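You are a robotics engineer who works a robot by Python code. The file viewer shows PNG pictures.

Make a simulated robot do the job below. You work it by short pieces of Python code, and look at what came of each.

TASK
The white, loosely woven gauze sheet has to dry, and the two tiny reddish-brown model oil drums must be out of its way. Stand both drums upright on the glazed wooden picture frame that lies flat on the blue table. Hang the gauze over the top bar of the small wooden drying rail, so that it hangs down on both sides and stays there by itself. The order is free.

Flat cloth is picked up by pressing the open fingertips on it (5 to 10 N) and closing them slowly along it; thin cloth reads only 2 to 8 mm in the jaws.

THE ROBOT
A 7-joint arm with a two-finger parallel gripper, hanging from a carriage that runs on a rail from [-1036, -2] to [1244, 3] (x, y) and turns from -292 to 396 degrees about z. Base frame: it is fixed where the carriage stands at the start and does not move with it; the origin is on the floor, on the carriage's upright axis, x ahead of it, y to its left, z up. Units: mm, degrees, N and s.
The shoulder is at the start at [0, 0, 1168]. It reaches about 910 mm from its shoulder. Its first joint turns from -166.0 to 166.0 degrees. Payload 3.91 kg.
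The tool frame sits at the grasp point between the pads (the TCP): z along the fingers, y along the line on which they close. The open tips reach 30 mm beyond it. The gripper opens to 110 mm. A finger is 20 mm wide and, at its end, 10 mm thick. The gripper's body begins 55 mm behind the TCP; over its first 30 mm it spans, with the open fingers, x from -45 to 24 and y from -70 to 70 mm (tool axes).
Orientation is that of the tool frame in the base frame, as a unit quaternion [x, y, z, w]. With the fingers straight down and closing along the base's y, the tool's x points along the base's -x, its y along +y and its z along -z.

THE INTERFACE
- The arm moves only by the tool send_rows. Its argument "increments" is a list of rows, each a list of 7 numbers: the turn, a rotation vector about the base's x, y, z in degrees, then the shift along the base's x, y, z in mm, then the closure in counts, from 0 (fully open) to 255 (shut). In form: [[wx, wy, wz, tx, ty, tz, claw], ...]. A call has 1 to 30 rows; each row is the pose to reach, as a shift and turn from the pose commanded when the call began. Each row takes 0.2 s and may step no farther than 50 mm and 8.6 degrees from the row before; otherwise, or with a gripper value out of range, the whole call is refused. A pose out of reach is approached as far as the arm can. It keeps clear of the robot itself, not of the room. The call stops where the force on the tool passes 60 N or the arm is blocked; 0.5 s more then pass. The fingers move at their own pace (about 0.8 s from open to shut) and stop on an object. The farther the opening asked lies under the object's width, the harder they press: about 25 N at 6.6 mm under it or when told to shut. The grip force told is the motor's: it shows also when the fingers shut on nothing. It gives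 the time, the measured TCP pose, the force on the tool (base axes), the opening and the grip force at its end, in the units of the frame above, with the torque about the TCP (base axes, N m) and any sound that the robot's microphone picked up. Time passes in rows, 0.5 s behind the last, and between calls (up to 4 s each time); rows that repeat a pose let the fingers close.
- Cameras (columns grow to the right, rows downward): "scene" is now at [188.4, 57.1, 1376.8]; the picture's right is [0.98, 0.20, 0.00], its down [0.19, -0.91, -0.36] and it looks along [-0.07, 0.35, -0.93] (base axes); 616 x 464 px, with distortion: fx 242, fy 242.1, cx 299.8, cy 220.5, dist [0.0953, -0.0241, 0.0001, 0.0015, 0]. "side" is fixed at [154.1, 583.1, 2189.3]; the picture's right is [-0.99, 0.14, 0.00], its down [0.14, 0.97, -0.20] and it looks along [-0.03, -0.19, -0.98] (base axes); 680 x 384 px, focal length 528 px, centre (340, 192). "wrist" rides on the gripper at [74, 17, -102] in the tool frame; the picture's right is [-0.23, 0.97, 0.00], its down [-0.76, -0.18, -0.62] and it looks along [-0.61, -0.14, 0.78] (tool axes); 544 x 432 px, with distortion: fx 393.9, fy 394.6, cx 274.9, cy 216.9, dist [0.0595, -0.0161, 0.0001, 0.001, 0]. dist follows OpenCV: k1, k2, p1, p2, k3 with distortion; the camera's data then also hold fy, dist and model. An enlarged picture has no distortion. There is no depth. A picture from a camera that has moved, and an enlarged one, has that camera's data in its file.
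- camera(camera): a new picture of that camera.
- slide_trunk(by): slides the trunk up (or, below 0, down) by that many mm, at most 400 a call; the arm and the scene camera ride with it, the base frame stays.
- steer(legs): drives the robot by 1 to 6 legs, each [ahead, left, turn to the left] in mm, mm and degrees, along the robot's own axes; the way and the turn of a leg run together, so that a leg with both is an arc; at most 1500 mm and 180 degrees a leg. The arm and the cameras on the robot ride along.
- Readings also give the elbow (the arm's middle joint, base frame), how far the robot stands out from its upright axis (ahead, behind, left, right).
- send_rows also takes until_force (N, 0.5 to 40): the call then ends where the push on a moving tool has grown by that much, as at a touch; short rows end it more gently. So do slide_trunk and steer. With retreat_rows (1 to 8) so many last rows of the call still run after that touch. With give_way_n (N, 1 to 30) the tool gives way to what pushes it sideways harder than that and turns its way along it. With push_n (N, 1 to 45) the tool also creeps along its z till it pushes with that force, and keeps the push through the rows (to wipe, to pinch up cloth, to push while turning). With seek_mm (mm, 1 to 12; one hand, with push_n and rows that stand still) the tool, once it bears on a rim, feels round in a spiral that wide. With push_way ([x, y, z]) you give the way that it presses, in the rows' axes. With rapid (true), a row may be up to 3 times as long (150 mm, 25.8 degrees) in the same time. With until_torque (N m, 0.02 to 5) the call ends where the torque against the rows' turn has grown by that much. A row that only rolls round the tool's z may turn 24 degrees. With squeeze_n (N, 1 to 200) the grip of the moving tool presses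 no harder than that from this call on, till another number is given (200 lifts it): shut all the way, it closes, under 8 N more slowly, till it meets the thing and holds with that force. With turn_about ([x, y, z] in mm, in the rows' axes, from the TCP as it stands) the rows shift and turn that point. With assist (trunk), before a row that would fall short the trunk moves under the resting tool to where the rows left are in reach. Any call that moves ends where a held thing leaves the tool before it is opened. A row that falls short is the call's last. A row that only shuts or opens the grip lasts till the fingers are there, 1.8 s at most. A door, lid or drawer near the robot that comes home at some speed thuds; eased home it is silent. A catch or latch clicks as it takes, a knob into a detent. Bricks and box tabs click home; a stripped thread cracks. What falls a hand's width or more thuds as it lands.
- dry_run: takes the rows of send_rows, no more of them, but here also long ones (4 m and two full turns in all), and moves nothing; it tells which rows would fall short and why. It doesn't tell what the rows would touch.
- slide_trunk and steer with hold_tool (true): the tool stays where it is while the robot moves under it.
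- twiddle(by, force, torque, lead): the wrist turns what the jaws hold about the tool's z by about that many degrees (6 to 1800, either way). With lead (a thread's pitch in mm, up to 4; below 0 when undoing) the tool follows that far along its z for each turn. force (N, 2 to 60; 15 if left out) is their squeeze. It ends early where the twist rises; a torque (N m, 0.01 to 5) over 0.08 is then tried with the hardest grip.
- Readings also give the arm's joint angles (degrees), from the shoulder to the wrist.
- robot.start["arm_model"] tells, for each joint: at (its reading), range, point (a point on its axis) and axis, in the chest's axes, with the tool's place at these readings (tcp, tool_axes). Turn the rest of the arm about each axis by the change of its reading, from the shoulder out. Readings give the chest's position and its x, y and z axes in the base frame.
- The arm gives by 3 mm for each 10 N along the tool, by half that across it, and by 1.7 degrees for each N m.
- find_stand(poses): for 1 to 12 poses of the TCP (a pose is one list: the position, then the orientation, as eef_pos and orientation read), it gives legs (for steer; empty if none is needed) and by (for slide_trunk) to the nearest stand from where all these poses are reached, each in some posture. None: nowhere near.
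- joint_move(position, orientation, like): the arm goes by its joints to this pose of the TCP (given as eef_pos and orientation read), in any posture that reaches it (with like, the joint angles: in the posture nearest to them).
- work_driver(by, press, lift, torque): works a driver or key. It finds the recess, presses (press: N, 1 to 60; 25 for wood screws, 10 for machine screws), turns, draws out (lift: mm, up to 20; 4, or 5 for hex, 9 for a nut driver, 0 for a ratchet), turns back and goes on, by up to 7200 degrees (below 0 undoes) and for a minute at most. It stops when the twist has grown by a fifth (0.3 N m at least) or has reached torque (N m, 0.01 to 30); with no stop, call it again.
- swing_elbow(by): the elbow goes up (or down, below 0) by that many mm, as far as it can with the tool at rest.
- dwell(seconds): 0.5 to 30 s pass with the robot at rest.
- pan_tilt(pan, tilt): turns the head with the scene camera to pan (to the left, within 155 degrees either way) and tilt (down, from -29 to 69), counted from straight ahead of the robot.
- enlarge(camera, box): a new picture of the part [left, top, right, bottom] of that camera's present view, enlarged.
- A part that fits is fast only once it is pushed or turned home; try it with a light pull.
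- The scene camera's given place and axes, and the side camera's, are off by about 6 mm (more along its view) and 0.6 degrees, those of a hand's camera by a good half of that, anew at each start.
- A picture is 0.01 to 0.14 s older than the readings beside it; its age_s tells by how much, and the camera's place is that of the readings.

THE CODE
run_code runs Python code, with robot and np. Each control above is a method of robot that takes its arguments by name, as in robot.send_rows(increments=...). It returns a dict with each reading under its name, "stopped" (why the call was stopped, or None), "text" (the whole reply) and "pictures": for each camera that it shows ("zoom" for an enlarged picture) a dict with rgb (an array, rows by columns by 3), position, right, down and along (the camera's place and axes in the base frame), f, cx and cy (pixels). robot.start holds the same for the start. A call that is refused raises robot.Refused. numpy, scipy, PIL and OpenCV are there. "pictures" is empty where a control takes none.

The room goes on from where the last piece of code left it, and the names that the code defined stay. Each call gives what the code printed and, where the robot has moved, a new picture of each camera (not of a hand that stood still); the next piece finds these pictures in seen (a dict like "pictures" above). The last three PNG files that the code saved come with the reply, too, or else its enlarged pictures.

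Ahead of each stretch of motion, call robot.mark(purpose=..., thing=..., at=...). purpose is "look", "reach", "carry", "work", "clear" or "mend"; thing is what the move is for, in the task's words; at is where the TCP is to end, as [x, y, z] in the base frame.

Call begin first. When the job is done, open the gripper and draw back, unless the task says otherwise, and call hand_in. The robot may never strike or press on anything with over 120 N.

Request:
begin()

```text
The code runs in /workdir/runs/start0.
time: 0.0
eef_pos: [450.0, 142.1, 1107.3]
orientation: [0.0, 1.0, 0.0, -0.001]
ft_force: [0.4, -0.4, 0.5]
moment: [0.0, -0.02, -0.02]
grip_width: 110.0
grasp_force: 0.0
joint angles: [-64.6, 86.9, 64.9, 103.4, -92.9, -115.2, -38.8]
elbow: [185.5, 307.8, 1162.0]
trunk travel left (down, up): [-250.0, 330.0]
robot x, y, heading: [-1.5, 1.4, -0.2]
stands out: [505.0, 94.0, 385.0, 94.0]
chest position: [0.1, 0.7, 1168.1]
chest axes: [[1.0, 0.0, 0.0], [0.0, 1.0, 0.0], [0.0, 0.0, 1.0]]
head pan, tilt: [101.5, 68.8]
at 0 s; pictures: scene, wrist, side
```

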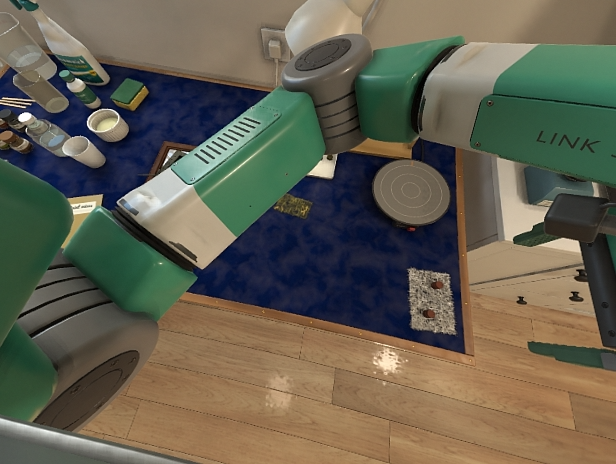

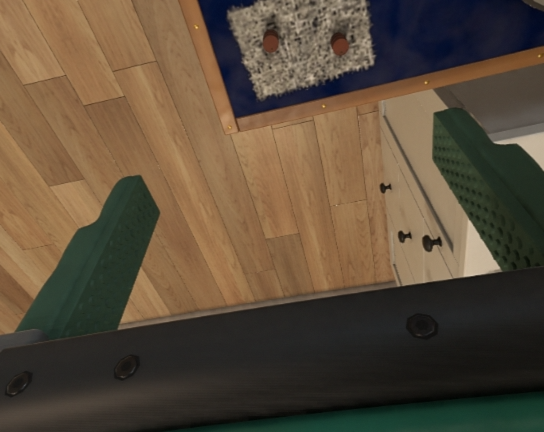

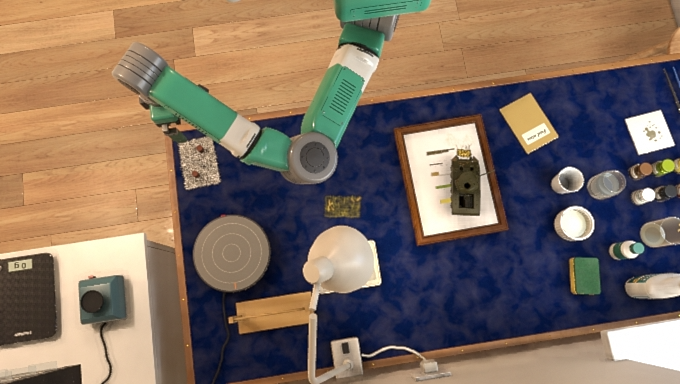

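```python
import numpy as np
from PIL import Image
print(robot.start.keys())
print({k:v for k,v in robot.start.items() if k not in ('pictures','text')})
for k,p in robot.start['pictures'].items():
    print(k,{a:b for a,b in p.items() if a!='rgb'})
Z={}
Z['rail']=robot.enlarge(camera='side',box=[190,210,390,370])['pictures']['zoom']
Z['frame']=robot.enlarge(camera='side',box=[370,100,530,260])['pictures']['zoom']
Z['gauze']=robot.enlarge(camera='side',box=[150,110,260,210])['pictures']['zoom']
for k,p in Z.items():
    print(k,p['rgb'].shape,{a:b for a,b in p.items() if a!='rgb'})
```

```text
dict_keys(['stopped', 'text', 'time', 'eef_pos', 'orientation', 'ft_force', 'moment', 'grip_width', 'grasp_force', 'joint angles', 'elbow', 'trunk travel left (down, up)', 'robot x, y, heading', 'stands out', 'chest position', 'chest axes', 'head pan, tilt', 'pictures', 'arm_model'])
{'stopped': None, 'time': 0.0, 'eef_pos': [450.0, 142.1, 1107.3], 'orientation': [0.0, 1.0, 0.0, -0.001], 'ft_force': [0.4, -0.4, 0.5], 'moment': [0.0, -0.02, -0.02], 'grip_width': 110.0, 'grasp_force': 0.0, 'joint angles': [-64.6, 86.9, 64.9, 103.4, -92.9, -115.2, -38.8], 'elbow': [185.5, 307.8, 1162.0], 'trunk travel left (down, up)': [-250.0, 330.0], 'robot x, y, heading': [-1.5, 1.4, -0.2], 'stands out': [505.0, 94.0, 385.0, 94.0], 'chest position': [0.1, 0.7, 1168.1], 'chest axes': [[1.0, 0.0, 0.0], [0.0, 1.0, 0.0], [0.0, 0.0, 1.0]], 'head pan, tilt': [101.5, 68.8], 'arm_model': {'at': [-64.57, 86.9, 64.86, 103.39, -92.89, -115.17, -38.76], 'range': [[-164.0, 164.0], [-66.0, 124.0], [-147.0, 147.0], [2.0, 147.0], [-164.0, 164.0], [-115.0, 115.0], [-172.0, 172.0]], 'point': [[0.0, 0.0, 102.8], [0.0, 0.0, 0.0], [45.7, 96.2, -5.7], [183.5, 306.9, -3.3], [284.1, 274.1, 45.3], [449.4, 141.4, 144.9], [449.4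, 141.4, 74.9]], 'axis': [[0.0, 0.0, -1.0], [0.9031, -0.4293, 0.0], [0.4287, 0.9018, -0.0541], [0.3627, -0.2266, -0.9039], [0.7057, -0.5667, 0.4252], [-0.6261, -0.7797, -0.0001], [0.0, 0.0001, -1.0]], 'slides': [False, False, False, False, False, False, False], 'tcp': [449.4, 141.4, -60.1], 'tool_axes': [[-1.0, 0.0, 0.0], [0.0, 1.0, 0.0001], [0.0, 0.0001, -1.0]]}}
scene {'position': array([ 188.4,   57.1, 1376.8]), 'right': array([0.9798, 0.1999, 0.    ]), 'down': array([ 0.1864, -0.9132, -0.3624]), 'along': array([-0.0725,  0.355 , -0.932 ]), 'f': 242.0, 'cx': 299.8, 'cy': 220.5, 'fy': 242.1, 'dist': array([ 0.0953, -0.0241,  0.0001,  0.0015,  0.    ]), 'model': 'radial', 'age_s': 0.089}
wrist {'position': array([ 375.8,  158.6, 1209.8]), 'right': array([2.269e-01, 9.739e-01, 7.000e-04]), 'down': array([ 0.7615, -0.1779,  0.6233]), 'along': array([ 0.6071, -0.141 , -0.782 ]), 'f': 393.9, 'cx': 274.9, 'cy': 216.9, 'fy': 394.6, 'dist': array([ 0.0595, -0.0161,  0.0001,  0.001 ,  0.    ]), 'model': 'radial', 'age_s': 0.08}
side {'position': array([ 154.1,  583.1, 2189.3]), 'right': array([-0.9896,  0.1435,  0.    ]), 'down': array([ 0.1407,  0.9704, -0.1961]), 'along': array([-0.0281, -0.1941, -0.9806]), 'f': 527.5, 'cx': 340.0, 'cy': 192.0, 'age_s': 0.092}
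rail (384, 680, 3) {'position': array([ 154.1,  583.1, 2189.3]), 'right': array([-0.9896,  0.1435,  0.    ]), 'down': array([ 0.1407,  0.9704, -0.1961]), 'along': array([-0.0281, -0.1941, -0.9806]), 'f': 1266.0, 'cx': 460.0, 'cy': -43.2, 'age_s': 0.092}
frame (384, 680, 3) {'position': array([ 154.1,  583.1, 2189.3]), 'right': array([-0.9896,  0.1435,  0.    ]), 'down': array([ 0.1407,  0.9704, -0.1961]), 'along': array([-0.0281, -0.1941, -0.9806]), 'f': 1266.0, 'cx': 76.0, 'cy': 220.8, 'age_s': 0.092}
gauze (384, 680, 3) {'position': array([ 154.1,  583.1, 2189.3]), 'right': array([-0.9896,  0.1435,  0.    ]), 'down': array([ 0.1407,  0.9704, -0.1961]), 'along': array([-0.0281, -0.1941, -0.9806]), 'f': 2025.7, 'cx': 858.4, 'cy': 314.9, 'age_s': 0.092}
at 0 s; pictures: 002_zoom.png, 003_zoom.png, 004_zoom.png
```

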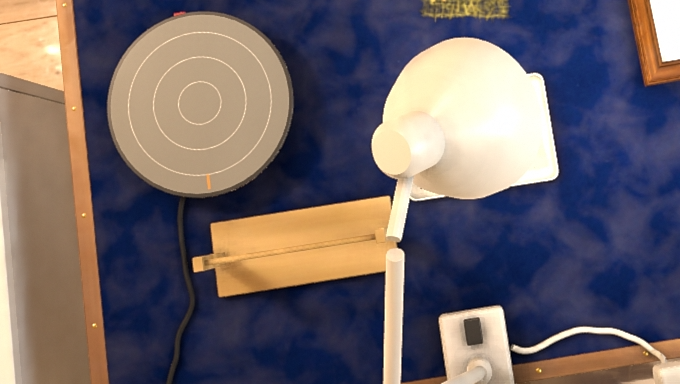

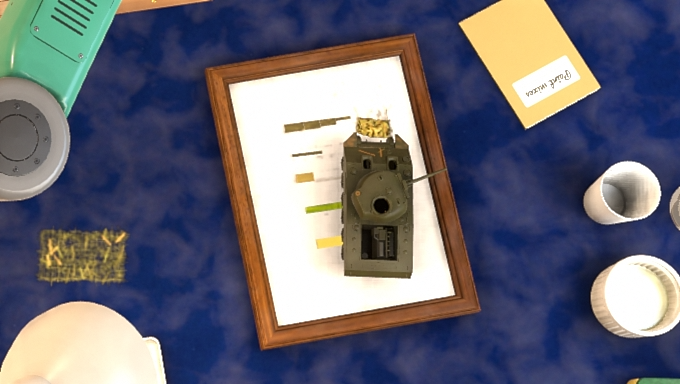

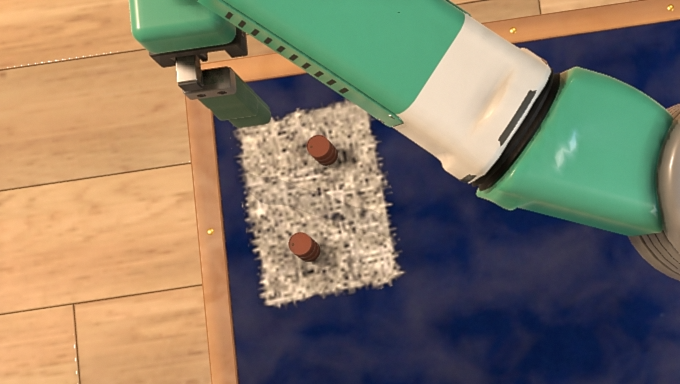

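```python
Z['s_gauze']=robot.enlarge(camera='scene',box=[385,255,485,345])['pictures']['zoom']
Z['w_gauze']=robot.enlarge(camera='wrist',box=[210,0,400,130])['pictures']['zoom']
Z['s_rail']=robot.enlarge(camera='scene',box=[290,90,470,240])['pictures']['zoom']
for k in ['s_gauze','w_gauze','s_rail']:
    p=Z[k];print(k,p['rgb'].shape,{a:b for a,b in p.items() if a!='rgb'})
```

```text
s_gauze (462, 616, 3) {'position': array([ 188.4,   57.1, 1376.8]), 'right': array([0.9798, 0.1999, 0.    ]), 'down': array([ 0.1864, -0.9132, -0.3624]), 'along': array([-0.0725,  0.355 , -0.932 ]), 'f': 1276.8, 'cx': -375.5, 'cy': -173.8, 'age_s': 0.089}
w_gauze (435, 544, 3) {'position': array([ 375.8,  158.6, 1209.8]), 'right': array([2.269e-01, 9.739e-01, 7.000e-04]), 'down': array([ 0.7615, -0.1779,  0.6233]), 'along': array([ 0.6071, -0.141 , -0.782 ]), 'f': 1136.3, 'cx': 186.5, 'cy': 622.4, 'age_s': 0.08}
s_rail (462, 616, 3) {'position': array([ 188.4,   57.1, 1376.8]), 'right': array([0.9798, 0.1999, 0.    ]), 'down': array([ 0.1864, -0.9132, -0.3624]), 'along': array([-0.0725,  0.355 , -0.932 ]), 'f': 761.5, 'cx': 66.2, 'cy': 400.6, 'age_s': 0.089}
at 0 s; pictures: 005_zoom.png, 006_zoom.png, 007_zoom.png
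```

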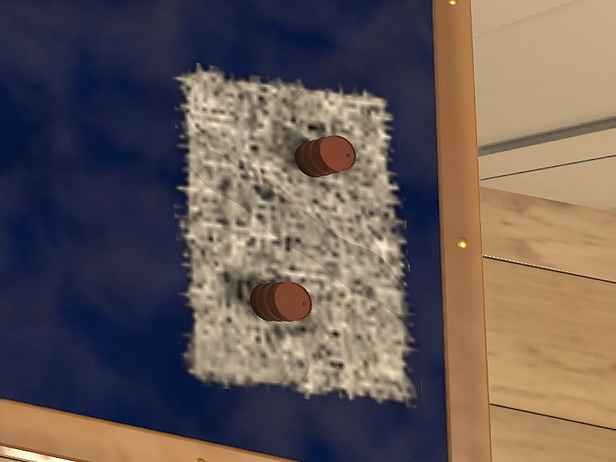

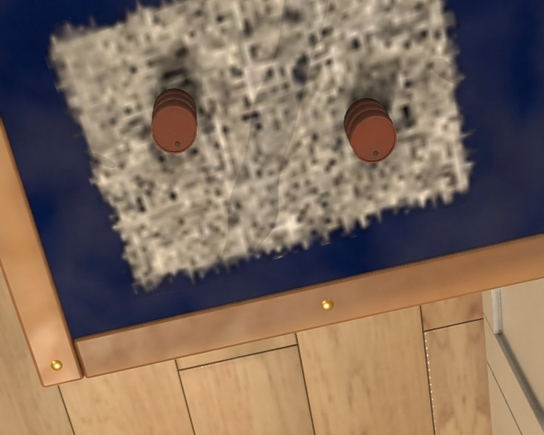

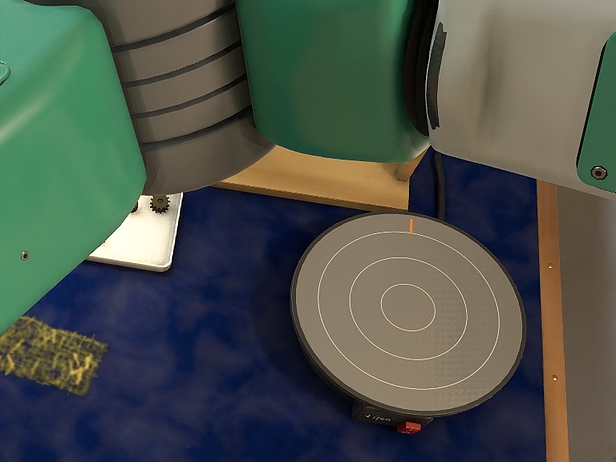

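```python
import cv2
def ray(p,u,v):
    if 'dist' in p and p.get('dist') is not None:
        K=np.array([[p['f'],0,p['cx']],[0,p.get('fy',p['f']),p['cy']],[0,0,1.]])
        x,y=cv2.undistortPoints(np.array([[[u,v]]],float),K,np.array(p['dist'],float))[0,0]
    else:
        x=(u-p['cx'])/p['f'];y=(v-p['cy'])/p['f']
    d=x*np.array(p['right'])+y*np.array(p['down'])+np.array(p['along'])
    return np.array(p['position'],float),d/np.linalg.norm(d)
def tri(*obs):
    A=np.zeros((3,3));b=np.zeros(3);R=[]
    for p,u,v in obs:
        o,d=ray(p,u,v);M=np.eye(3)-np.outer(d,d);A+=M;b+=M@o;R.append((o,M))
    X=np.linalg.solve(A,b)
    return X.round(1),[round(float(np.linalg.norm(M@(X-o))),1) for o,M in R]
def onz(p,u,v,z):
    o,d=ray(p,u,v);return (o+d*(z-o[2])/d[2]).round(1)
def proj(p,X):
    d=np.array(X,float)-p['position'];x=d@p['right']/(d@p['along']);y=d@p['down']/(d@p['along'])
    if p.get('dist') is not None:
        k1,k2,p1,p2,k3=p['dist'];r2=x*x+y*y;s=1+k1*r2+k2*r2**2+k3*r2**3
        x,y=x*s+2*p1*x*y+p2*(r2+2*x*x),y*s+p1*(r2+2*y*y)+2*p2*x*y
    return np.array([p['cx']+p['f']*x,p['cy']+p.get('fy',p['f'])*y]).round(1)
S,W,D=Z['s_gauze'],Z['w_gauze'],Z['gauze']
print('drumA top',tri((S,293,302),(W,174,130),(D,319,146)),tri((S,293,302),(W,174,130)))
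print('drumB top',tri((S,338,154),(W,373,139),(D,301,244)),tri((S,338,154),(W,373,139)))
print('stud',tri((S,462,243),(W,327,305),(D,211,231)),tri((S,462,243),(W,327,305)))
print('c1',tri((S,415,402),(W,140,290)))
print('c2',tri((S,388,98),(W,470,190),(D,266,304)))
print('c3',tri((S,188,376),(W,52,40)))
print('c4',tri((S,184,72),(D,402,278)))
```

```text
drumA top (array([485. , 124.8, 767.7]), [5.0, 6.5, 3.6]) (array([498.3, 127. , 732.9]), [2.9, 2.9])
drumB top (array([504.1, 195.5, 769.3]), [5.2, 6.7, 2.8]) (array([524.5, 204.4, 720.1]), [1.9, 1.9])
stud (array([573. , 170.3, 748. ]), [5.9, 6.6, 2.4]) (array([599.9, 176.6, 696.5]), [3.4, 3.4])
c1 (array([564.7,  95.2, 716. ]), [3.8, 3.8])
c2 (array([536.7, 231.6, 753.1]), [5.8, 6.8, 2.3])
c3 (array([460.2,  85.8, 709.7]), [2.7, 2.7])
c4 (array([436.1, 223.9, 749. ]), [1.6, 1.6])
at 0 s; pictures: none, as the robot has not moved
```

```python
Z['frame2']=robot.enlarge(camera='side',box=[390,110,515,180])['pictures']['zoom']
Z['frame3']=robot.enlarge(camera='side',box=[395,178,520,250])['pictures']['zoom']
Z['rail2']=robot.enlarge(camera='side',box=[215,280,335,345])['pictures']['zoom']
for k in ['frame2','frame3','rail2']:
    p=Z[k];print(k,p['rgb'].shape,p['f'],p['cx'],p['cy'])
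```

```text
frame2 (384, 680, 3) 2869.7 -272.0 447.7
frame3 (384, 680, 3) 2813.4 -286.7 74.7
rail2 (384, 680, 3) 2989.3 708.3 -490.8
at 0 s; pictures: 008_zoom.png, 009_zoom.png, 010_zoom.png
```

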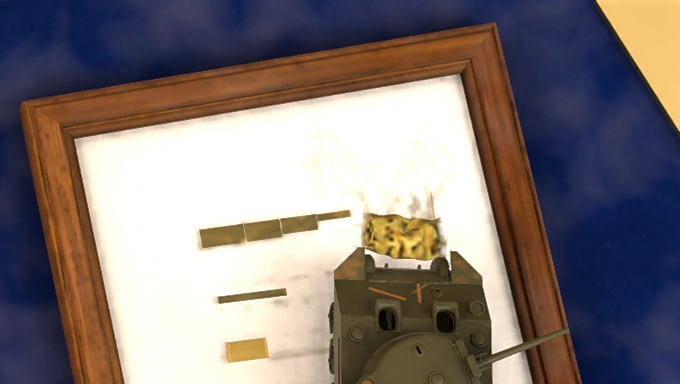

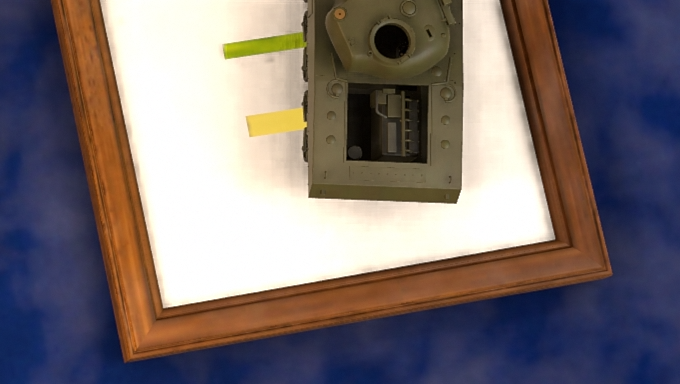

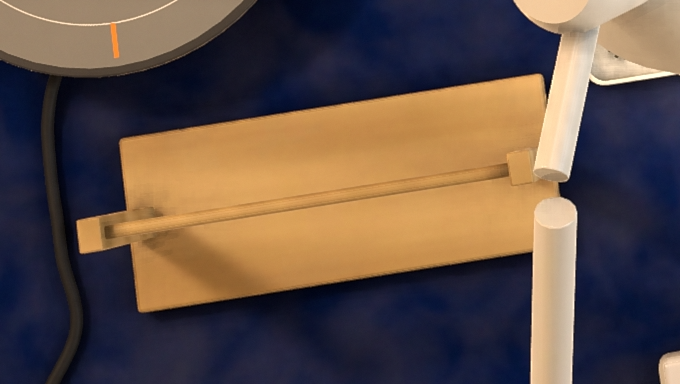

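```python
F2,F3,R2=Z['frame2'],Z['frame3'],Z['rail2']
zt=748
print('frame outer',[onz(F2,22,102,zt+15),onz(F2,496,23,zt+15),onz(F3,611,275,zt+15),onz(F3,125,361,zt+15)])
print('frame inner',[onz(F2,75,139,zt+10),onz(F2,460,74,zt+10),onz(F3,555,239,zt+10),onz(F3,164,306,zt+10)])
print('tank',[onz(F2,334,275,zt+40),onz(F2,483,280,zt+40),onz(F3,460,203,zt+40),onz(F3,309,197,zt+40)])
print('strips',[onz(F2,200,238,zt+10),onz(F2,218,300,zt+10),onz(F2,226,352,zt+10),onz(F3,223,51,zt+10),onz(F3,247,126,zt+10)])
print('rail base',[onz(R2,120,140,zt+10),onz(R2,542,74,zt+10),onz(R2,140,312,zt+10)])
for z in (850,870,890,910): print(z,'posts',onz(R2,90,235,z),onz(R2,520,167,z))
print('post foot',onz(R2,150,225,zt+10))
print('gauze',[onz(D,u,v,zt) for u,v in [(236,128),(366,98),(402,278),(266,304)]])
print('gauze S',[onz(S,u,v,zt) for u,v in [(415,402),(188,376),(184,72),(388,98)]])
print('gauze W',[onz(W,u,v,zt) for u,v in [(140,290),(52,40),(470,190)]])
side=robot.start['pictures']['side'];scene=robot.start['pictures']['scene']
for z in (1000,1100,1200,1300): print('lamp',z,onz(side,342,257,z),onz(side,319,270,z),onz(side,313,315,z))
print('turntable',tri((Z['s_rail'],408,307),(Z['rail'],199,103)))
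print('rail base corner',tri((Z['s_rail'],408,203),(R2,120,140)))
print('tray corner',tri((Z['s_rail'],168,268),(Z['rail'],385,100)))
Image.fromarray(scene['rgb']).resize((1232,928),Image.LANCZOS).save('scene2.png')
```

```text
frame outer [array([-64.1, 141.5, 763. ]), array([-316.2,  134.5,  763. ]), array([-324.7,  469.5,  763. ]), array([-72. , 477.1, 763. ])]
frame inner [array([-88.9, 163.7, 758. ]), array([-293.8,  157.7,  758. ]), array([-301.7,  446.8,  758. ]), array([-97.3, 451.9, 758. ])]
tank [array([-201.1,  261.7,  788. ]), array([-274.9,  275. ,  788. ]), array([-248.5,  424.8,  788. ]), array([-173.9,  410.9,  788. ])]
strips [array([-143.9,  225.5,  758. ]), array([-147.2,  259.3,  758. ]), array([-146.4,  286.9,  758. ]), array([-150.8,  325.4,  758. ]), array([-156. ,  366.1,  758. ])]
rail base [array([429.1, 558.5, 758. ]), array([229.4, 556.7, 758. ]), array([428.1, 637.4, 758. ])]
850 posts [428.6 598.5 850. ] [239.4 596.7 850. ]
870 posts [424.5 598.3 870. ] [238.1 596.5 870. ]
890 posts [420.4 598.1 890. ] [236.8 596.3 890. ]
910 posts [416.3 597.8 910. ] [235.6 596.1 910. ]
post foot [419.3 599.1 758. ]
gauze [array([547.9,  92.4, 748. ]), array([450.6,  83.1, 748. ]), array([437.8, 223. , 748. ]), array([537.5, 228.1, 748. ])]
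gauze S [array([543.2,  95.5, 748. ]), array([442.8,  86. , 748. ]), array([434.9, 224.6, 748. ]), array([533. , 231.7, 748. ])]
gauze W [array([555.4,  96.9, 748. ]), array([455.4,  89.4, 748. ]), array([545.3, 235.5, 748. ])]
lamp 1000 [ 136.9  495.5 1000. ] [ 191.9  516.8 1000. ] [ 218.3  611.9 1000. ]
lamp 1100 [ 138.4  502.9 1100. ] [ 188.7  522.3 1100. ] [ 212.9  609.5 1100. ]
lamp 1200 [ 139.8  510.3 1200. ] [ 185.6  527.9 1200. ] [ 207.5  607.  1200. ]
lamp 1300 [ 141.3  517.6 1300. ] [ 182.4  533.5 1300. ] [ 202.1  604.6 1300. ]
turntable (array([420.4, 427.7, 785.9]), [2.6, 2.6])
rail base corner (array([426.1, 559.1, 759.5]), [2.7, 2.7])
tray corner (array([214.1, 449.4, 746.9]), [6.8, 6.8])
at 0 s; pictures: scene2.png
```

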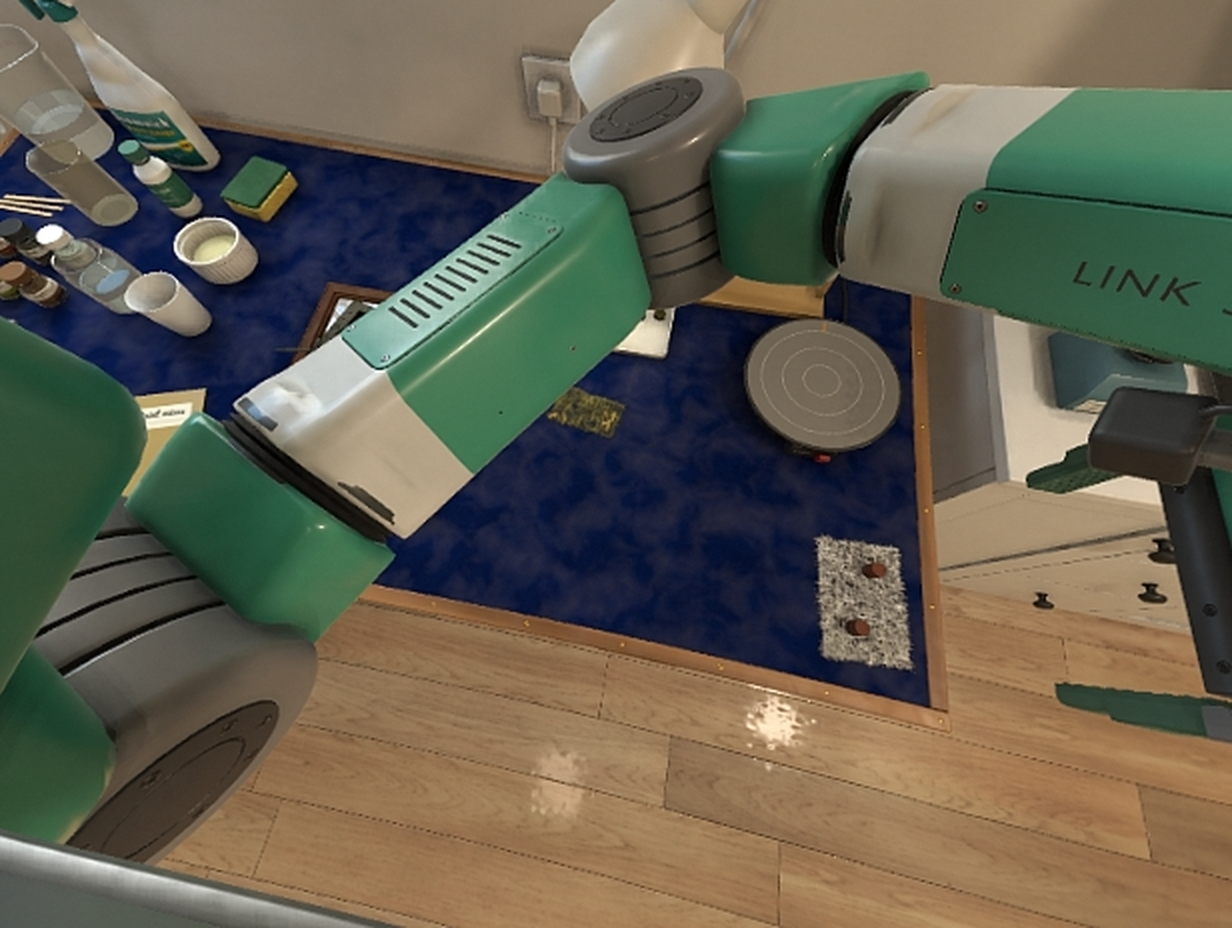

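```python
from scipy.spatial.transform import Rotation as Rot
from scipy.interpolate import CubicSpline, PchipInterpolator
R0=Rot.from_quat([0,1,0,0])
def ori(yaw=0,tx=0,ty=0):
    return Rot.from_euler('y',ty,degrees=True)*Rot.from_euler('x',tx,degrees=True)*Rot.from_euler('z',yaw,degrees=True)*R0
cmd={'p':np.array(robot.start['eef_pos'],float),'R':Rot.from_quat(robot.start['orientation']),'c':0}
def claw(w): return int(round(np.clip(255*(1-w/110.),0,255)))
def mkrows(pts,R=None,c=None,step=40,n=None,cspan=(0,1),rspan=(0,1),ease=True):
    P=np.vstack([cmd['p']]+[np.array(p,float) for p in pts])
    R=cmd['R'] if R is None else R
    c=cmd['c'] if c is None else c
    d=np.r_[0,np.cumsum(np.maximum(np.linalg.norm(np.diff(P,axis=0),axis=1),1e-6))]
    sp=PchipInterpolator(d,P,axis=0)
    ss=np.linspace(0,d[-1],600);Q=sp(ss);L=np.r_[0,np.cumsum(np.linalg.norm(np.diff(Q,axis=0),axis=1))]
    rv=(R*cmd['R'].inv()).as_rotvec(degrees=True)
    def prof(n):
        t=(np.arange(n)+.5)/n
        v=np.minimum(1,np.minimum(t,1-t)/.25+.12) if ease else np.ones(n)
        return np.cumsum(v)/v.sum()
    if n is None:
        n=1
        while True:
            s=prof(n);m=np.diff(np.r_[0,s]).max()
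            if m*L[-1]<=step and m*np.linalg.norm(rv)/(rspan[1]-rspan[0])<=8: break
            n+=1
    rows=[]
    for s in prof(n):
        p=sp(np.interp(s*L[-1],L,ss)) if L[-1]>1e-3 else P[-1]
        fr=np.clip((s-rspan[0])/(rspan[1]-rspan[0]),0,1);fc=np.clip((s-cspan[0])/(cspan[1]-cspan[0]),0,1)
        rows.append([float(x) for x in np.r_[rv*fr,p-cmd['p']].round(3)]+[int(round(cmd['c']+(c-cmd['c'])*fc))])
    return rows
last=robot.start
def show(r):
    print({k:r.get(k) for k in ('stopped','time','eef_pos','orientation','ft_force','grip_width','grasp_force','joint angles','elbow','robot x, y, heading','chest position')})
def send(rows,**kw):
    global last
    r=robot.send_rows(increments=rows,**kw);last=r
    if r['stopped'] is None and 'push_n' not in kw:
        cmd['p']=cmd['p']+np.array(rows[-1][3:6]);cmd['R']=Rot.from_rotvec(rows[-1][:3],degrees=True)*cmd['R']
    else:
        cmd['p']=np.array(r['eef_pos'],float);cmd['R']=Rot.from_quat(r['orientation'])
    cmd['c']=rows[-1][6]
    show(r);return r
AM=robot.start['arm_model']
def fk(q,chest,axes=np.eye(3)):
    T=np.eye(4);pts=[]
    for i in range(7):
        p=np.array(AM['point'][i]);a=np.array(AM['axis'][i]);pts.append((T@np.r_[p,1])[:3])
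        Ri=Rot.from_rotvec(a/np.linalg.norm(a)*(q[i]-AM['at'][i]),degrees=True).as_matrix()
        M=np.eye(4);M[:3,:3]=Ri;M[:3,3]=p-Ri@p;T=T@M
    pts.append((T@np.r_[AM['tcp'],1])[:3])
    return np.array(pts)@np.array(axes)+chest
def rel(p,R=None,c=0):
    R=cmd['R'] if R is None else R
    return [float(x) for x in np.r_[(R*cmd['R'].inv()).as_rotvec(degrees=True),np.array(p)-cmd['p']]]+[c]
for yaw in (0,90):
    rows=[rel([488,125,860]),rel([488,125,783]),rel([488,125,860]),rel([200,190,880],ori(yaw/2)),rel([-170,190,860],ori(yaw)),rel([-170,190,795],ori(yaw))]
    print(yaw,robot.dry_run(increments=rows)['text'])
q=ori(0).as_quat().tolist()
print(robot.find_stand(poses=[[488,125,783]+q,[-170,190,795]+q,[330,640,1050]+q,[330,560,880]+q])['text'])
Z['lamp']=robot.enlarge(camera='scene',box=[255,0,405,110])['pictures']['zoom']
Z['lampD']=robot.enlarge(camera='side',box=[270,215,420,384])['pictures']['zoom']
```

```text
0 would fall short: row 5, 6 (row 5: joint 4 at its end (1 is at the shoulder); short by 345.0 mm and 0.0 degrees; another posture of the arm reaches the last pose; with assist the robot looks for a place from which the rows are in reach)
90 would fall short: row 5, 6 (row 5: joint 4 at its end (1 is at the shoulder); short by 345.0 mm and 41.0 degrees; another posture of the arm reaches the last pose; with assist the robot looks for a place from which the rows are in reach)
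legs: [[222.7, 0.5, 0.0]]
by: 0.0
at 0 s; pictures: scene, wrist, side, 014_zoom.png, 015_zoom.png
```

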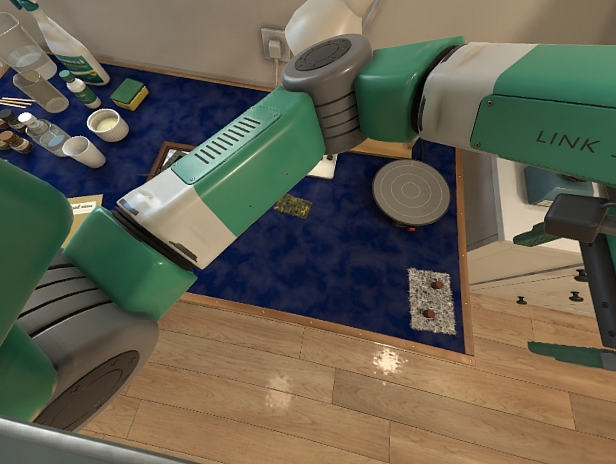

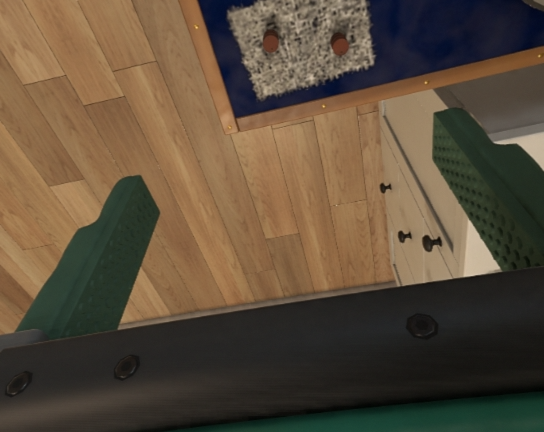

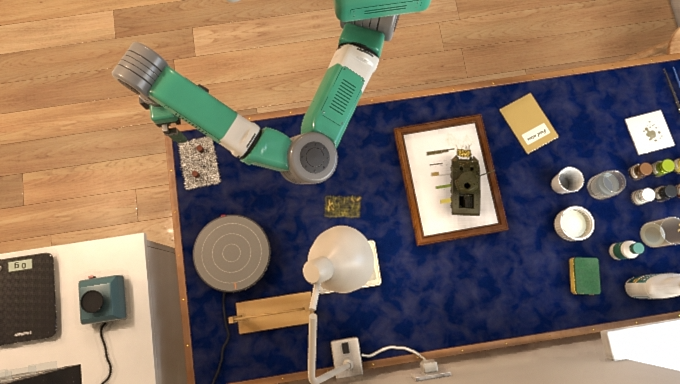

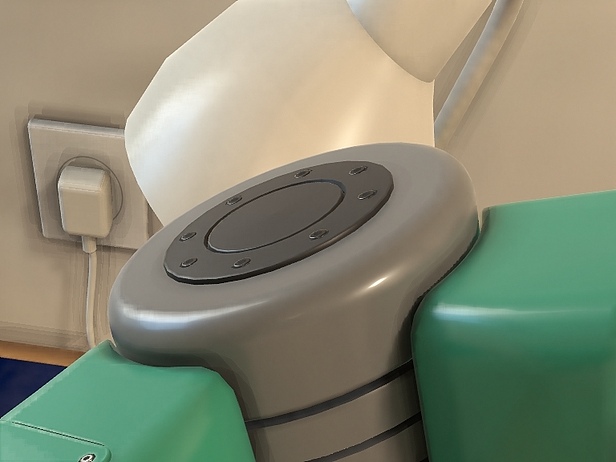

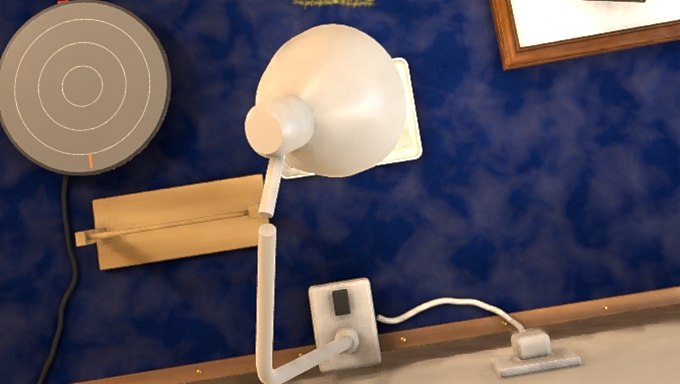

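```python
for yaw in (0,90):
  for dz in (0,-100,-180):
    for ym in (200,260,320):
        o=np.array([0,0,dz])
        rows=[rel(o+[488,125,860]),rel(o+[488,125,783]),rel(o+[488,125,850]),rel(o+[250,ym,860],ori(yaw*.35)),rel(o+[0,ym,860],ori(yaw*.75)),rel(o+[-120,200,850],ori(yaw)),rel(o+[-120,200,795],ori(yaw))]
        print(yaw,dz,ym,robot.dry_run(increments=rows)['text'][:200])
print('lamp socket',tri((Z['lamp'],410,25),(Z['lampD'],288,123)))
print('shade',tri((Z['lamp'],275,150),(Z['lampD'],332,100)))
```

```text
0 0 200 would fall short: row 5, 6, 7 (row 5: joint 4 at its end (1 is at the shoulder); short by 153.0 mm and 0.0 degrees; another posture of the arm reaches the last pose; with assist the robot looks for a 
0 0 260 would fall short: row 6, 7 (row 6: joint 4 at its end (1 is at the shoulder); short by 113.0 mm and 0.0 degrees; another posture of the arm reaches the last pose; with assist the robot looks for a pla
0 0 320 would fall short: row 6 (row 6: joint 1, 4 at its end (1 is at the shoulder); short by 48.0 mm and 0.0 degrees; another posture of the arm reaches the last pose; with assist the robot looks for a plac
0 -100 200 would fall short: row 7 (row 7: joint 1, 3 at its end (1 is at the shoulder); short by 55.0 mm and 0.0 degrees; another posture of the arm reaches the last pose; with assist the robot looks for a plac
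0 -100 260 would fall short: row 7 (row 7: joint 1, 3 at its end (1 is at the shoulder); short by 56.0 mm and 0.0 degrees; another posture of the arm reaches the last pose; with assist the robot looks for a plac
0 -100 320 would fall short: row 7 (row 7: joint 1, 3 at its end (1 is at the shoulder); short by 56.0 mm and 0.0 degrees; another posture of the arm reaches the last pose; with assist the robot looks for a plac
0 -180 200 would fall short: row 6, 7 (row 6: joint 1, 3 at its end (1 is at the shoulder); short by 57.0 mm and 0.0 degrees; another posture of the arm reaches the last pose; with assist the robot looks for a p
0 -180 260 would fall short: row 6, 7 (row 6: joint 1, 3 at its end (1 is at the shoulder); short by 32.0 mm and 0.0 degrees; another posture of the arm reaches the last pose; with assist the robot looks for a p
0 -180 320 would fall short: row 6, 7 (row 6: joint 1, 3 at its end (1 is at the shoulder); short by 29.0 mm and 0.0 degrees; another posture of the arm reaches the last pose; with assist the robot looks for a p
90 0 200 would fall short: row 5, 6, 7 (row 5: joint 4 at its end (1 is at the shoulder); short by 153.0 mm and 21.0 degrees; another posture of the arm reaches the last pose; with assist the robot looks for a
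90 0 260 would fall short: row 6, 7 (row 6: joint 1, 4 at its end (1 is at the shoulder); short by 118.0 mm and 20.0 degrees; another posture of the arm reaches the last pose; with assist the robot looks for a
90 0 320 would fall short: row 6 (row 6: joint 1, 4 at its end (1 is at the shoulder); short by 50.0 mm and 7.0 degrees; another posture of the arm reaches the last pose; with assist the robot looks for a plac
90 -100 200 would fall short: row 7 (row 7: joint 1, 3 at its end (1 is at the shoulder); short by 55.0 mm and 0.0 degrees; another posture of the arm reaches the last pose; with assist the robot looks for a plac
90 -100 260 would fall short: row 7 (row 7: joint 1, 3 at its end (1 is at the shoulder); short by 56.0 mm and 0.0 degrees; another posture of the arm reaches the last pose; with assist the robot looks for a plac
90 -100 320 would fall short: row 7 (row 7: joint 1, 3 at its end (1 is at the shoulder); short by 56.0 mm and 0.0 degrees; another posture of the arm reaches the last pose; with assist the robot looks for a plac
90 -180 200 would fall short: row 6, 7 (row 6: joint 1, 3 at its end (1 is at the shoulder); short by 58.0 mm and 11.0 degrees; another posture of the arm reaches the last pose; with assist the robot looks for a 
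90 -180 260 would fall short: row 6, 7 (row 6: joint 1, 3 at its end (1 is at the shoulder); short by 33.0 mm and 5.0 degrees; another posture of the arm reaches the last pose; with assist the robot looks for a p
90 -180 320 would fall short: row 6, 7 (row 6: joint 1, 3 at its end (1 is at the shoulder); short by 29.0 mm and 4.0 degrees; another posture of the arm reaches the last pose; with assist the robot looks for a p
lamp socket (array([ 181.6,  523.2, 1130.1]), [0.2, 0.2])
shade (array([ 137.5,  505.8, 1088.8]), [2.3, 2.3])
at 0 s; pictures: scene, wrist, side
```

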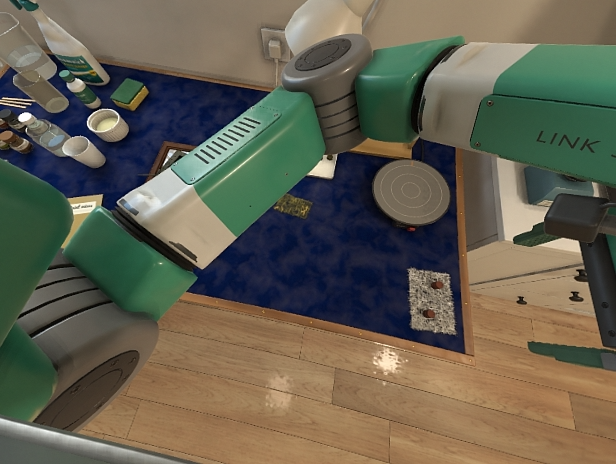

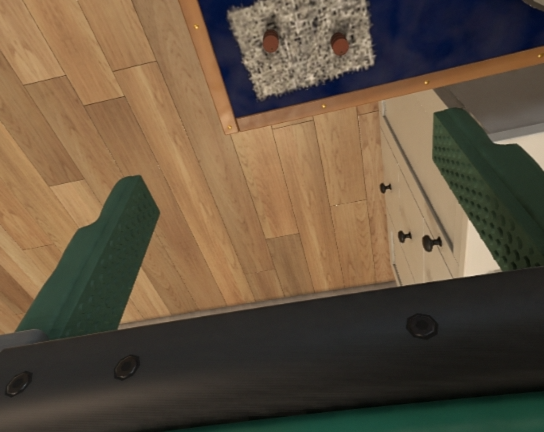

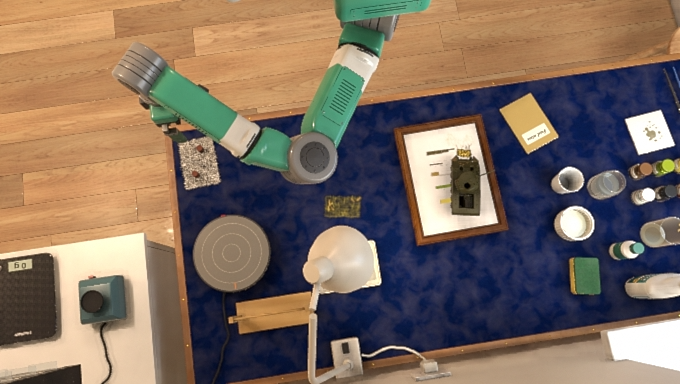

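```python
robot.mark(purpose='reach',thing='first oil drum',at=[488,125,783])
r=send(mkrows([[486,126,900],[487,125,850]],R=ori(0),c=claw(46),step=45))
W1=robot.camera(camera='wrist')['pictures']['wrist']
print({a:b for a,b in W1.items() if a!='rgb'})
Z['w1']=robot.enlarge(camera='wrist',box=[130,0,470,260])['pictures']['zoom']
Z['s1']=robot.enlarge(camera='scene',box=[255,0,465,170])['pictures']['zoom']
```

```text
{'stopped': None, 'time': 2.1, 'eef_pos': [485.1, 124.1, 850.2], 'orientation': [-0.001, 1.0, -0.001, 0.002], 'ft_force': [0.4, -0.1, -0.6], 'grip_width': 46.0, 'grasp_force': 0.0, 'joint angles': [-64.0, 78.1, 96.5, 98.8, -77.3, -85.3, -36.1], 'elbow': [184.6, 293.1, 1091.0], 'robot x, y, heading': [-1.5, 1.4, -0.2], 'chest position': [0.1, 0.7, 1168.4]}
{'position': array([409.9, 140.2, 951.7]), 'right': array([ 0.2255,  0.9742, -0.0047]), 'down': array([ 0.759 , -0.1726,  0.6278]), 'along': array([ 0.6109, -0.1451, -0.7784]), 'f': 393.9, 'cx': 274.9, 'cy': 216.9, 'fy': 394.6, 'dist': array([ 0.0595, -0.0161,  0.0001,  0.001 ,  0.    ]), 'model': 'radial', 'age_s': 0.087}
at 2 s; pictures: scene, wrist, side, 038_zoom.png, 039_zoom.png
```

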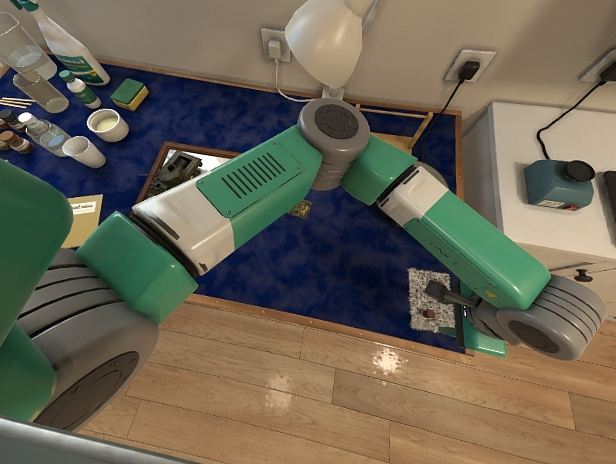

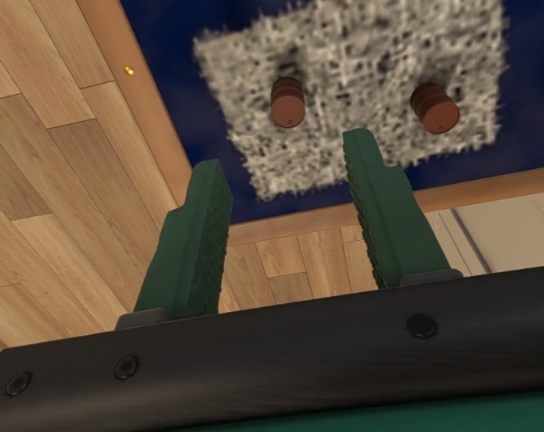

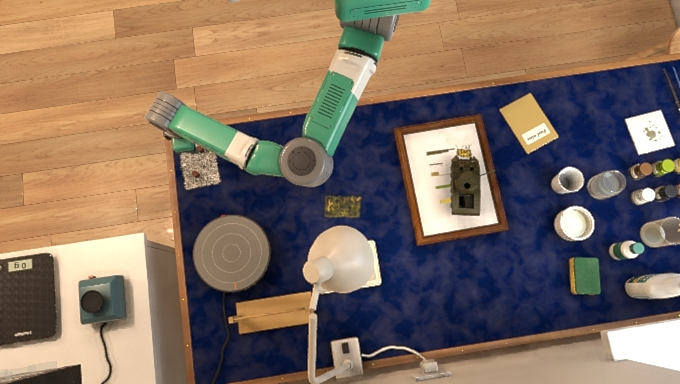

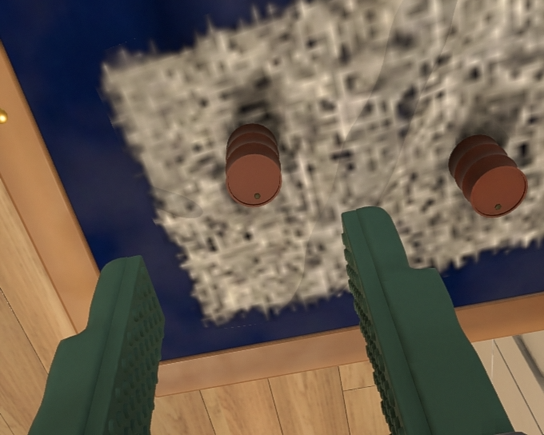

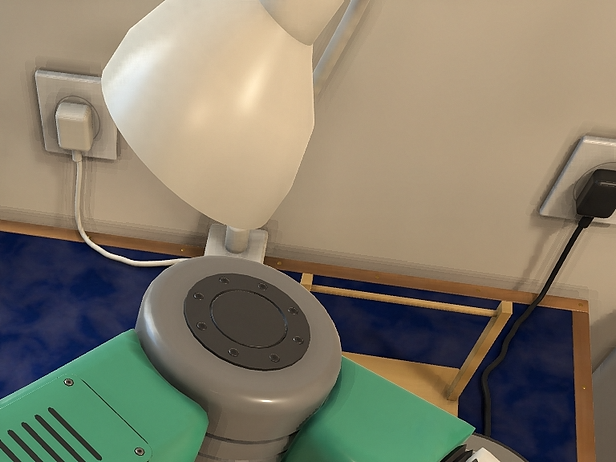

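```python
w1=Z['w1']
print('A top',tri((W,174,130),(w1,254,179)),'B top',tri((W,373,139),(w1,498,190)))
print('A bung',tri((W,177.5,143.5),(w1,257,196)),'B bung',tri((W,375.5,153),(w1,498,207)))
print('c',tri((W,140,290),(w1,210,322)),tri((W,52,40),(w1,104,68)))
def tool(r,x): return np.array(r['eef_pos'])+Rot.from_quat(r['orientation']).apply(x)
for y in (-33,-23,23,33):
    print(y,[proj(w1,tool(last,[x,y,30])) for x in (10,-10)])
s1=Z['s1']
print('post +x top',tri((s1,506,306),(R2,90,235)),'post -x top',tri((s1,307,277),(R2,520,167)))
print('bar ends',tri((s1,496,313),(R2,108,232)),tri((s1,312,288),(R2,508,170)))
Z['w1b']=robot.enlarge(camera='wrist',box=[180,60,400,230])['pictures']['zoom']
Z['s1b']=robot.enlarge(camera='scene',box=[345,90,445,165])['pictures']['zoom']
```

```text
A top (array([491.9, 127.1, 765.2]), [0.0, 0.0]) B top (array([510. , 198.6, 770.2]), [0.4, 0.4])
A bung (array([495.8, 127.3, 769.1]), [0.2, 0.2]) B bung (array([515. , 198.6, 771.2]), [0.2, 0.2])
c (array([556.6,  96.2, 744.7]), [0.3, 0.3]) (array([454.8,  89.3, 748.9]), [0.5, 0.5])
-33 [array([ 93.9, 245.1]), array([122.3, 313. ])]
-23 [array([134.5, 236.5]), array([160.1, 305.7])]
23 [array([332. , 194.7]), array([343.1, 270.3])]
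33 [array([377.4, 185.1]), array([385. , 262.1])]
post +x top (array([420. , 598.8, 878. ]), [2.9, 2.9]) post -x top (array([235.9, 596.5, 878.7]), [1.6, 1.6])
bar ends (array([414.7, 598.7, 868.6]), [2.3, 2.3]) (array([242.7, 597.1, 866.3]), [1.0, 1.0])
at 2 s; pictures: 041_zoom.png, 042_zoom.png
```

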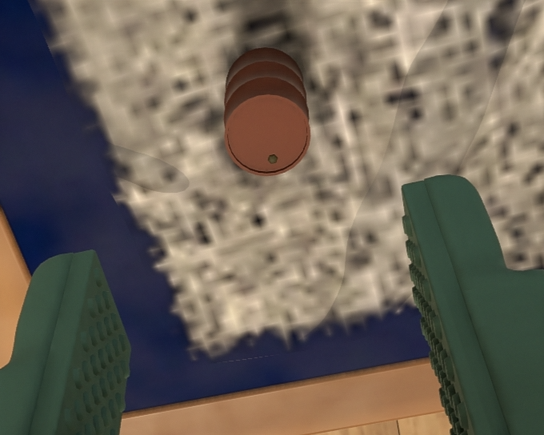

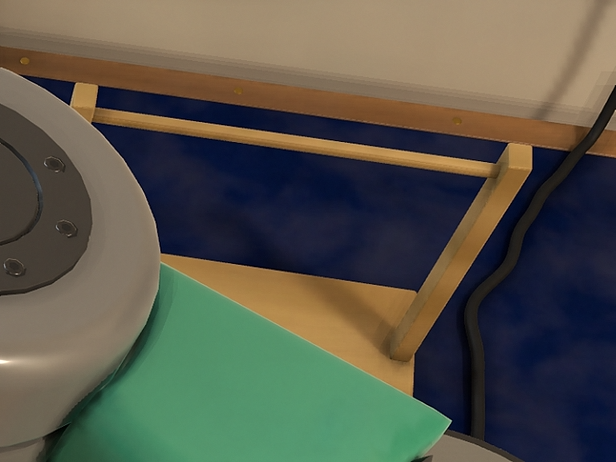

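```python
from scipy.optimize import least_squares
w0=robot.start['pictures']['wrist'];w1b=Z['w1b'];r1=last
im=Image.new('RGB',(1600,1200))
for i,(src,box) in enumerate([(w0['rgb'],(100,160,180,240)),(w0['rgb'],(410,95,490,175)),(w1b['rgb'],(10,235,170,395)),(w1b['rgb'],(370,160,530,320))]):
    a=Image.fromarray(src).crop(box).resize((600,600),Image.BICUBIC)
    a=Image.fromarray(np.clip(np.array(a).astype(float)*1.8,0,255).astype(np.uint8))
    im.paste(a,((i%2)*600,(i//2)*600))
im.crop((0,0,1200,1200)).save('tips.png')
```

```text
at 2 s; pictures: tips.png
```

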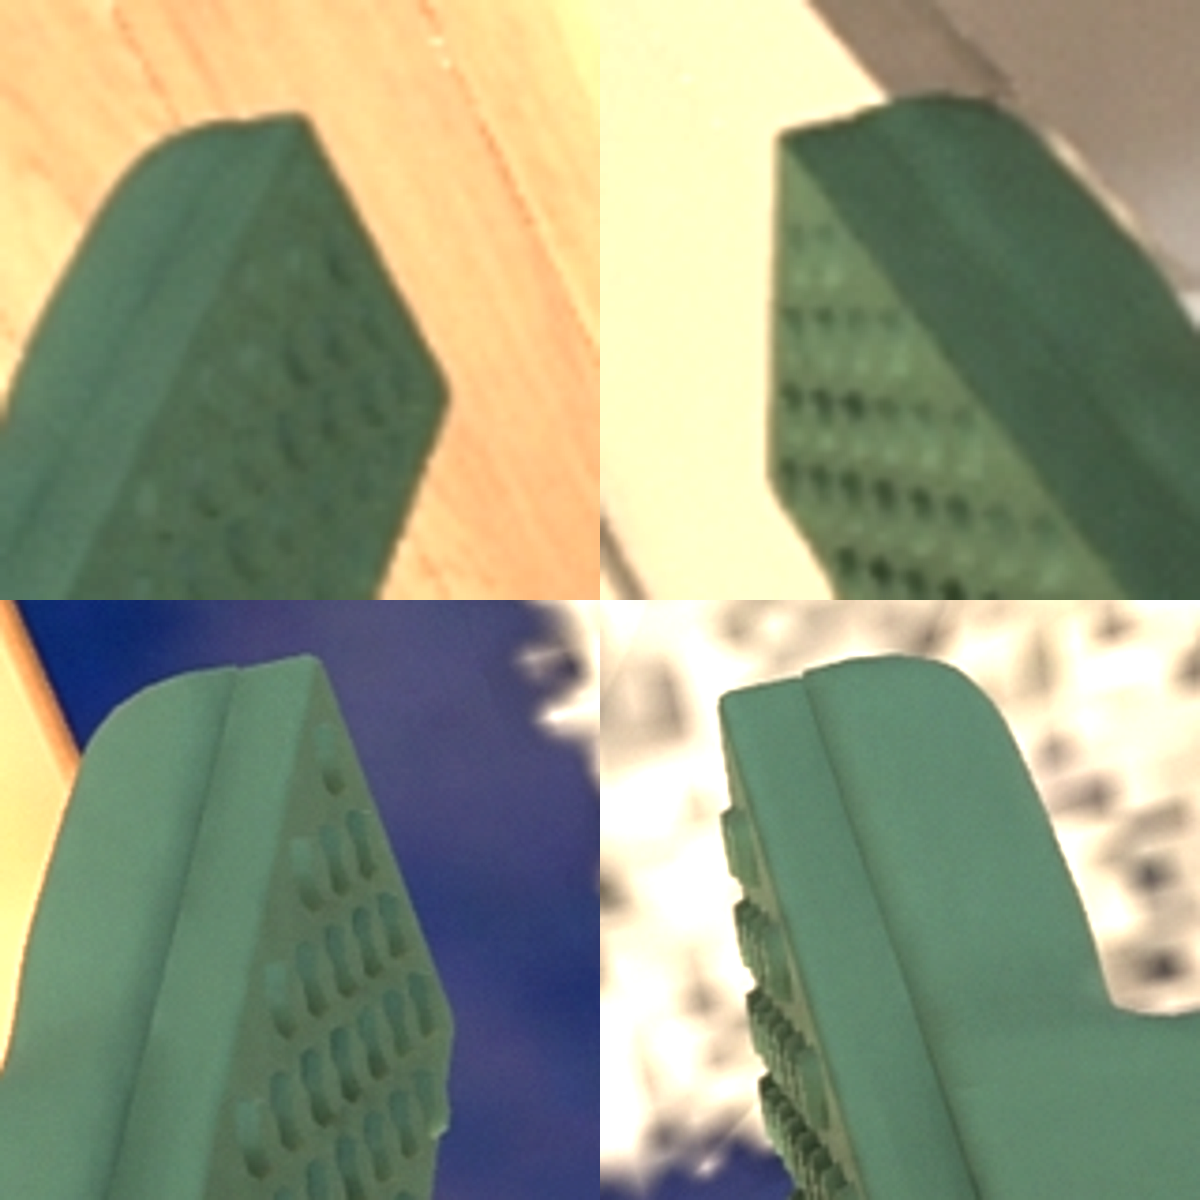

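```python
def corr(p,r,x):
    Rt=Rot.from_quat(r['orientation']);q=dict(p)
    dR=Rt*Rot.from_rotvec(x[3:6],degrees=True)*Rt.inv()
    q['position']=np.array(p['position'])+Rt.apply(x[:3])
    for k in ('right','down','along'): q[k]=dR.apply(p[k])
    return q
def projf(p,X):
    d=np.array(X,float)-p['position'];x=d@p['right']/(d@p['along']);y=d@p['down']/(d@p['along'])
    if p.get('dist') is not None:
        k1,k2,p1,p2,k3=p['dist'];r2=x*x+y*y;s=1+k1*r2+k2*r2**2+k3*r2**3
        x,y=x*s+2*p1*x*y+p2*(r2+2*x*x),y*s+p1*(r2+2*y*y)+2*p2*x*y
    return np.array([p['cx']+p['f']*x,p['cy']+p.get('fy',p['f'])*y])
r0=robot.start
obs=[(w0,r0,1,-55,(100+303/7.5,160+113/7.5)),(w0,r0,-1,-55,(100+451/7.5,160+392/7.5)),(w0,r0,1,55,(410+178/7.5,95+132/7.5)),(w0,r0,-1,55,(410+168/7.5,95+478/7.5)),
(w1b,r1,1,-23,(10+316/3.75,235+55/3.75)),(w1b,r1,-1,-23,(10+453/3.75,235+420/3.75)),(w1b,r1,1,23,(370+120/3.75,160+95/3.75))]
def res(x):
    o=[]
    for p,r,s,y,uv in obs:
        o+=list((projf(corr(p,r,x),tool(r,[s*x[6],y+np.sign(y)*x[7],30]))-uv)*394/p['f']/.6)
    return np.r_[o,x[:3]/2.5,x[3:6]/.3,(x[6]-10)/1.,x[7]/1.]
sol=least_squares(res,np.r_[np.zeros(6),10,0]);XC=sol.x;print(XC.round(2),res(XC).round(1))
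Wc,w1c,w1bc=corr(W,r0,XC),corr(w1,r1,XC),corr(w1b,r1,XC)
print('A top',tri((Wc,174,130),(w1bc,267,135)),'B top',tri((Wc,373,139),(w1c,498,190)))
print('A bung',tri((Wc,177.5,143.5),(w1bc,272,159)),'B bung',tri((Wc,375.5,153),(w1c,498,207)))
print('c',tri((Wc,140,290),(w1c,210,322)),tri((Wc,52,40),(w1c,104,68)))
for z in (765,768,771): print(z,onz(w1bc,267,135,z),onz(w1bc,224,135,z),onz(w1bc,310,135,z),onz(w1c,498,190,z))
```

```text
[4.53 0.62 0.02 0.53 0.18 0.41 9.57 0.91] [-2.3 -1.5 -1.6 -1.2 -1.9 -1.6 -0.8 -0.5  1.9  1.5  2.1  1.7  2.7  1.5
  1.8  0.2  0.   1.8  0.6  1.4 -0.4  0.9]
A top (array([483.7, 124.6, 772.8]), [1.2, 1.2]) B top (array([501.7, 194.1, 776.9]), [1.1, 1.1])
A bung (array([488.3, 124.7, 773.8]), [1.1, 1.1]) B bung (array([506.8, 194.1, 777.4]), [0.9, 0.9])
c (array([550.2,  92.7, 745.5]), [1.1, 1.1]) (array([452.3,  82.5, 730.7]), [0.4, 0.4])
765 [487.1 125.1 765. ] [485.2 116.7 765. ] [489.1 133.6 765. ] [507.4 198.5 765. ]
768 [485.8 125.4 768. ] [483.9 117.1 768. ] [487.7 133.7 768. ] [505.7 197.5 768. ]
771 [484.5 125.6 771. ] [482.6 117.5 771. ] [486.4 133.8 771. ] [504.1 196.6 771. ]
at 2 s; pictures: none, as the robot has not moved
```

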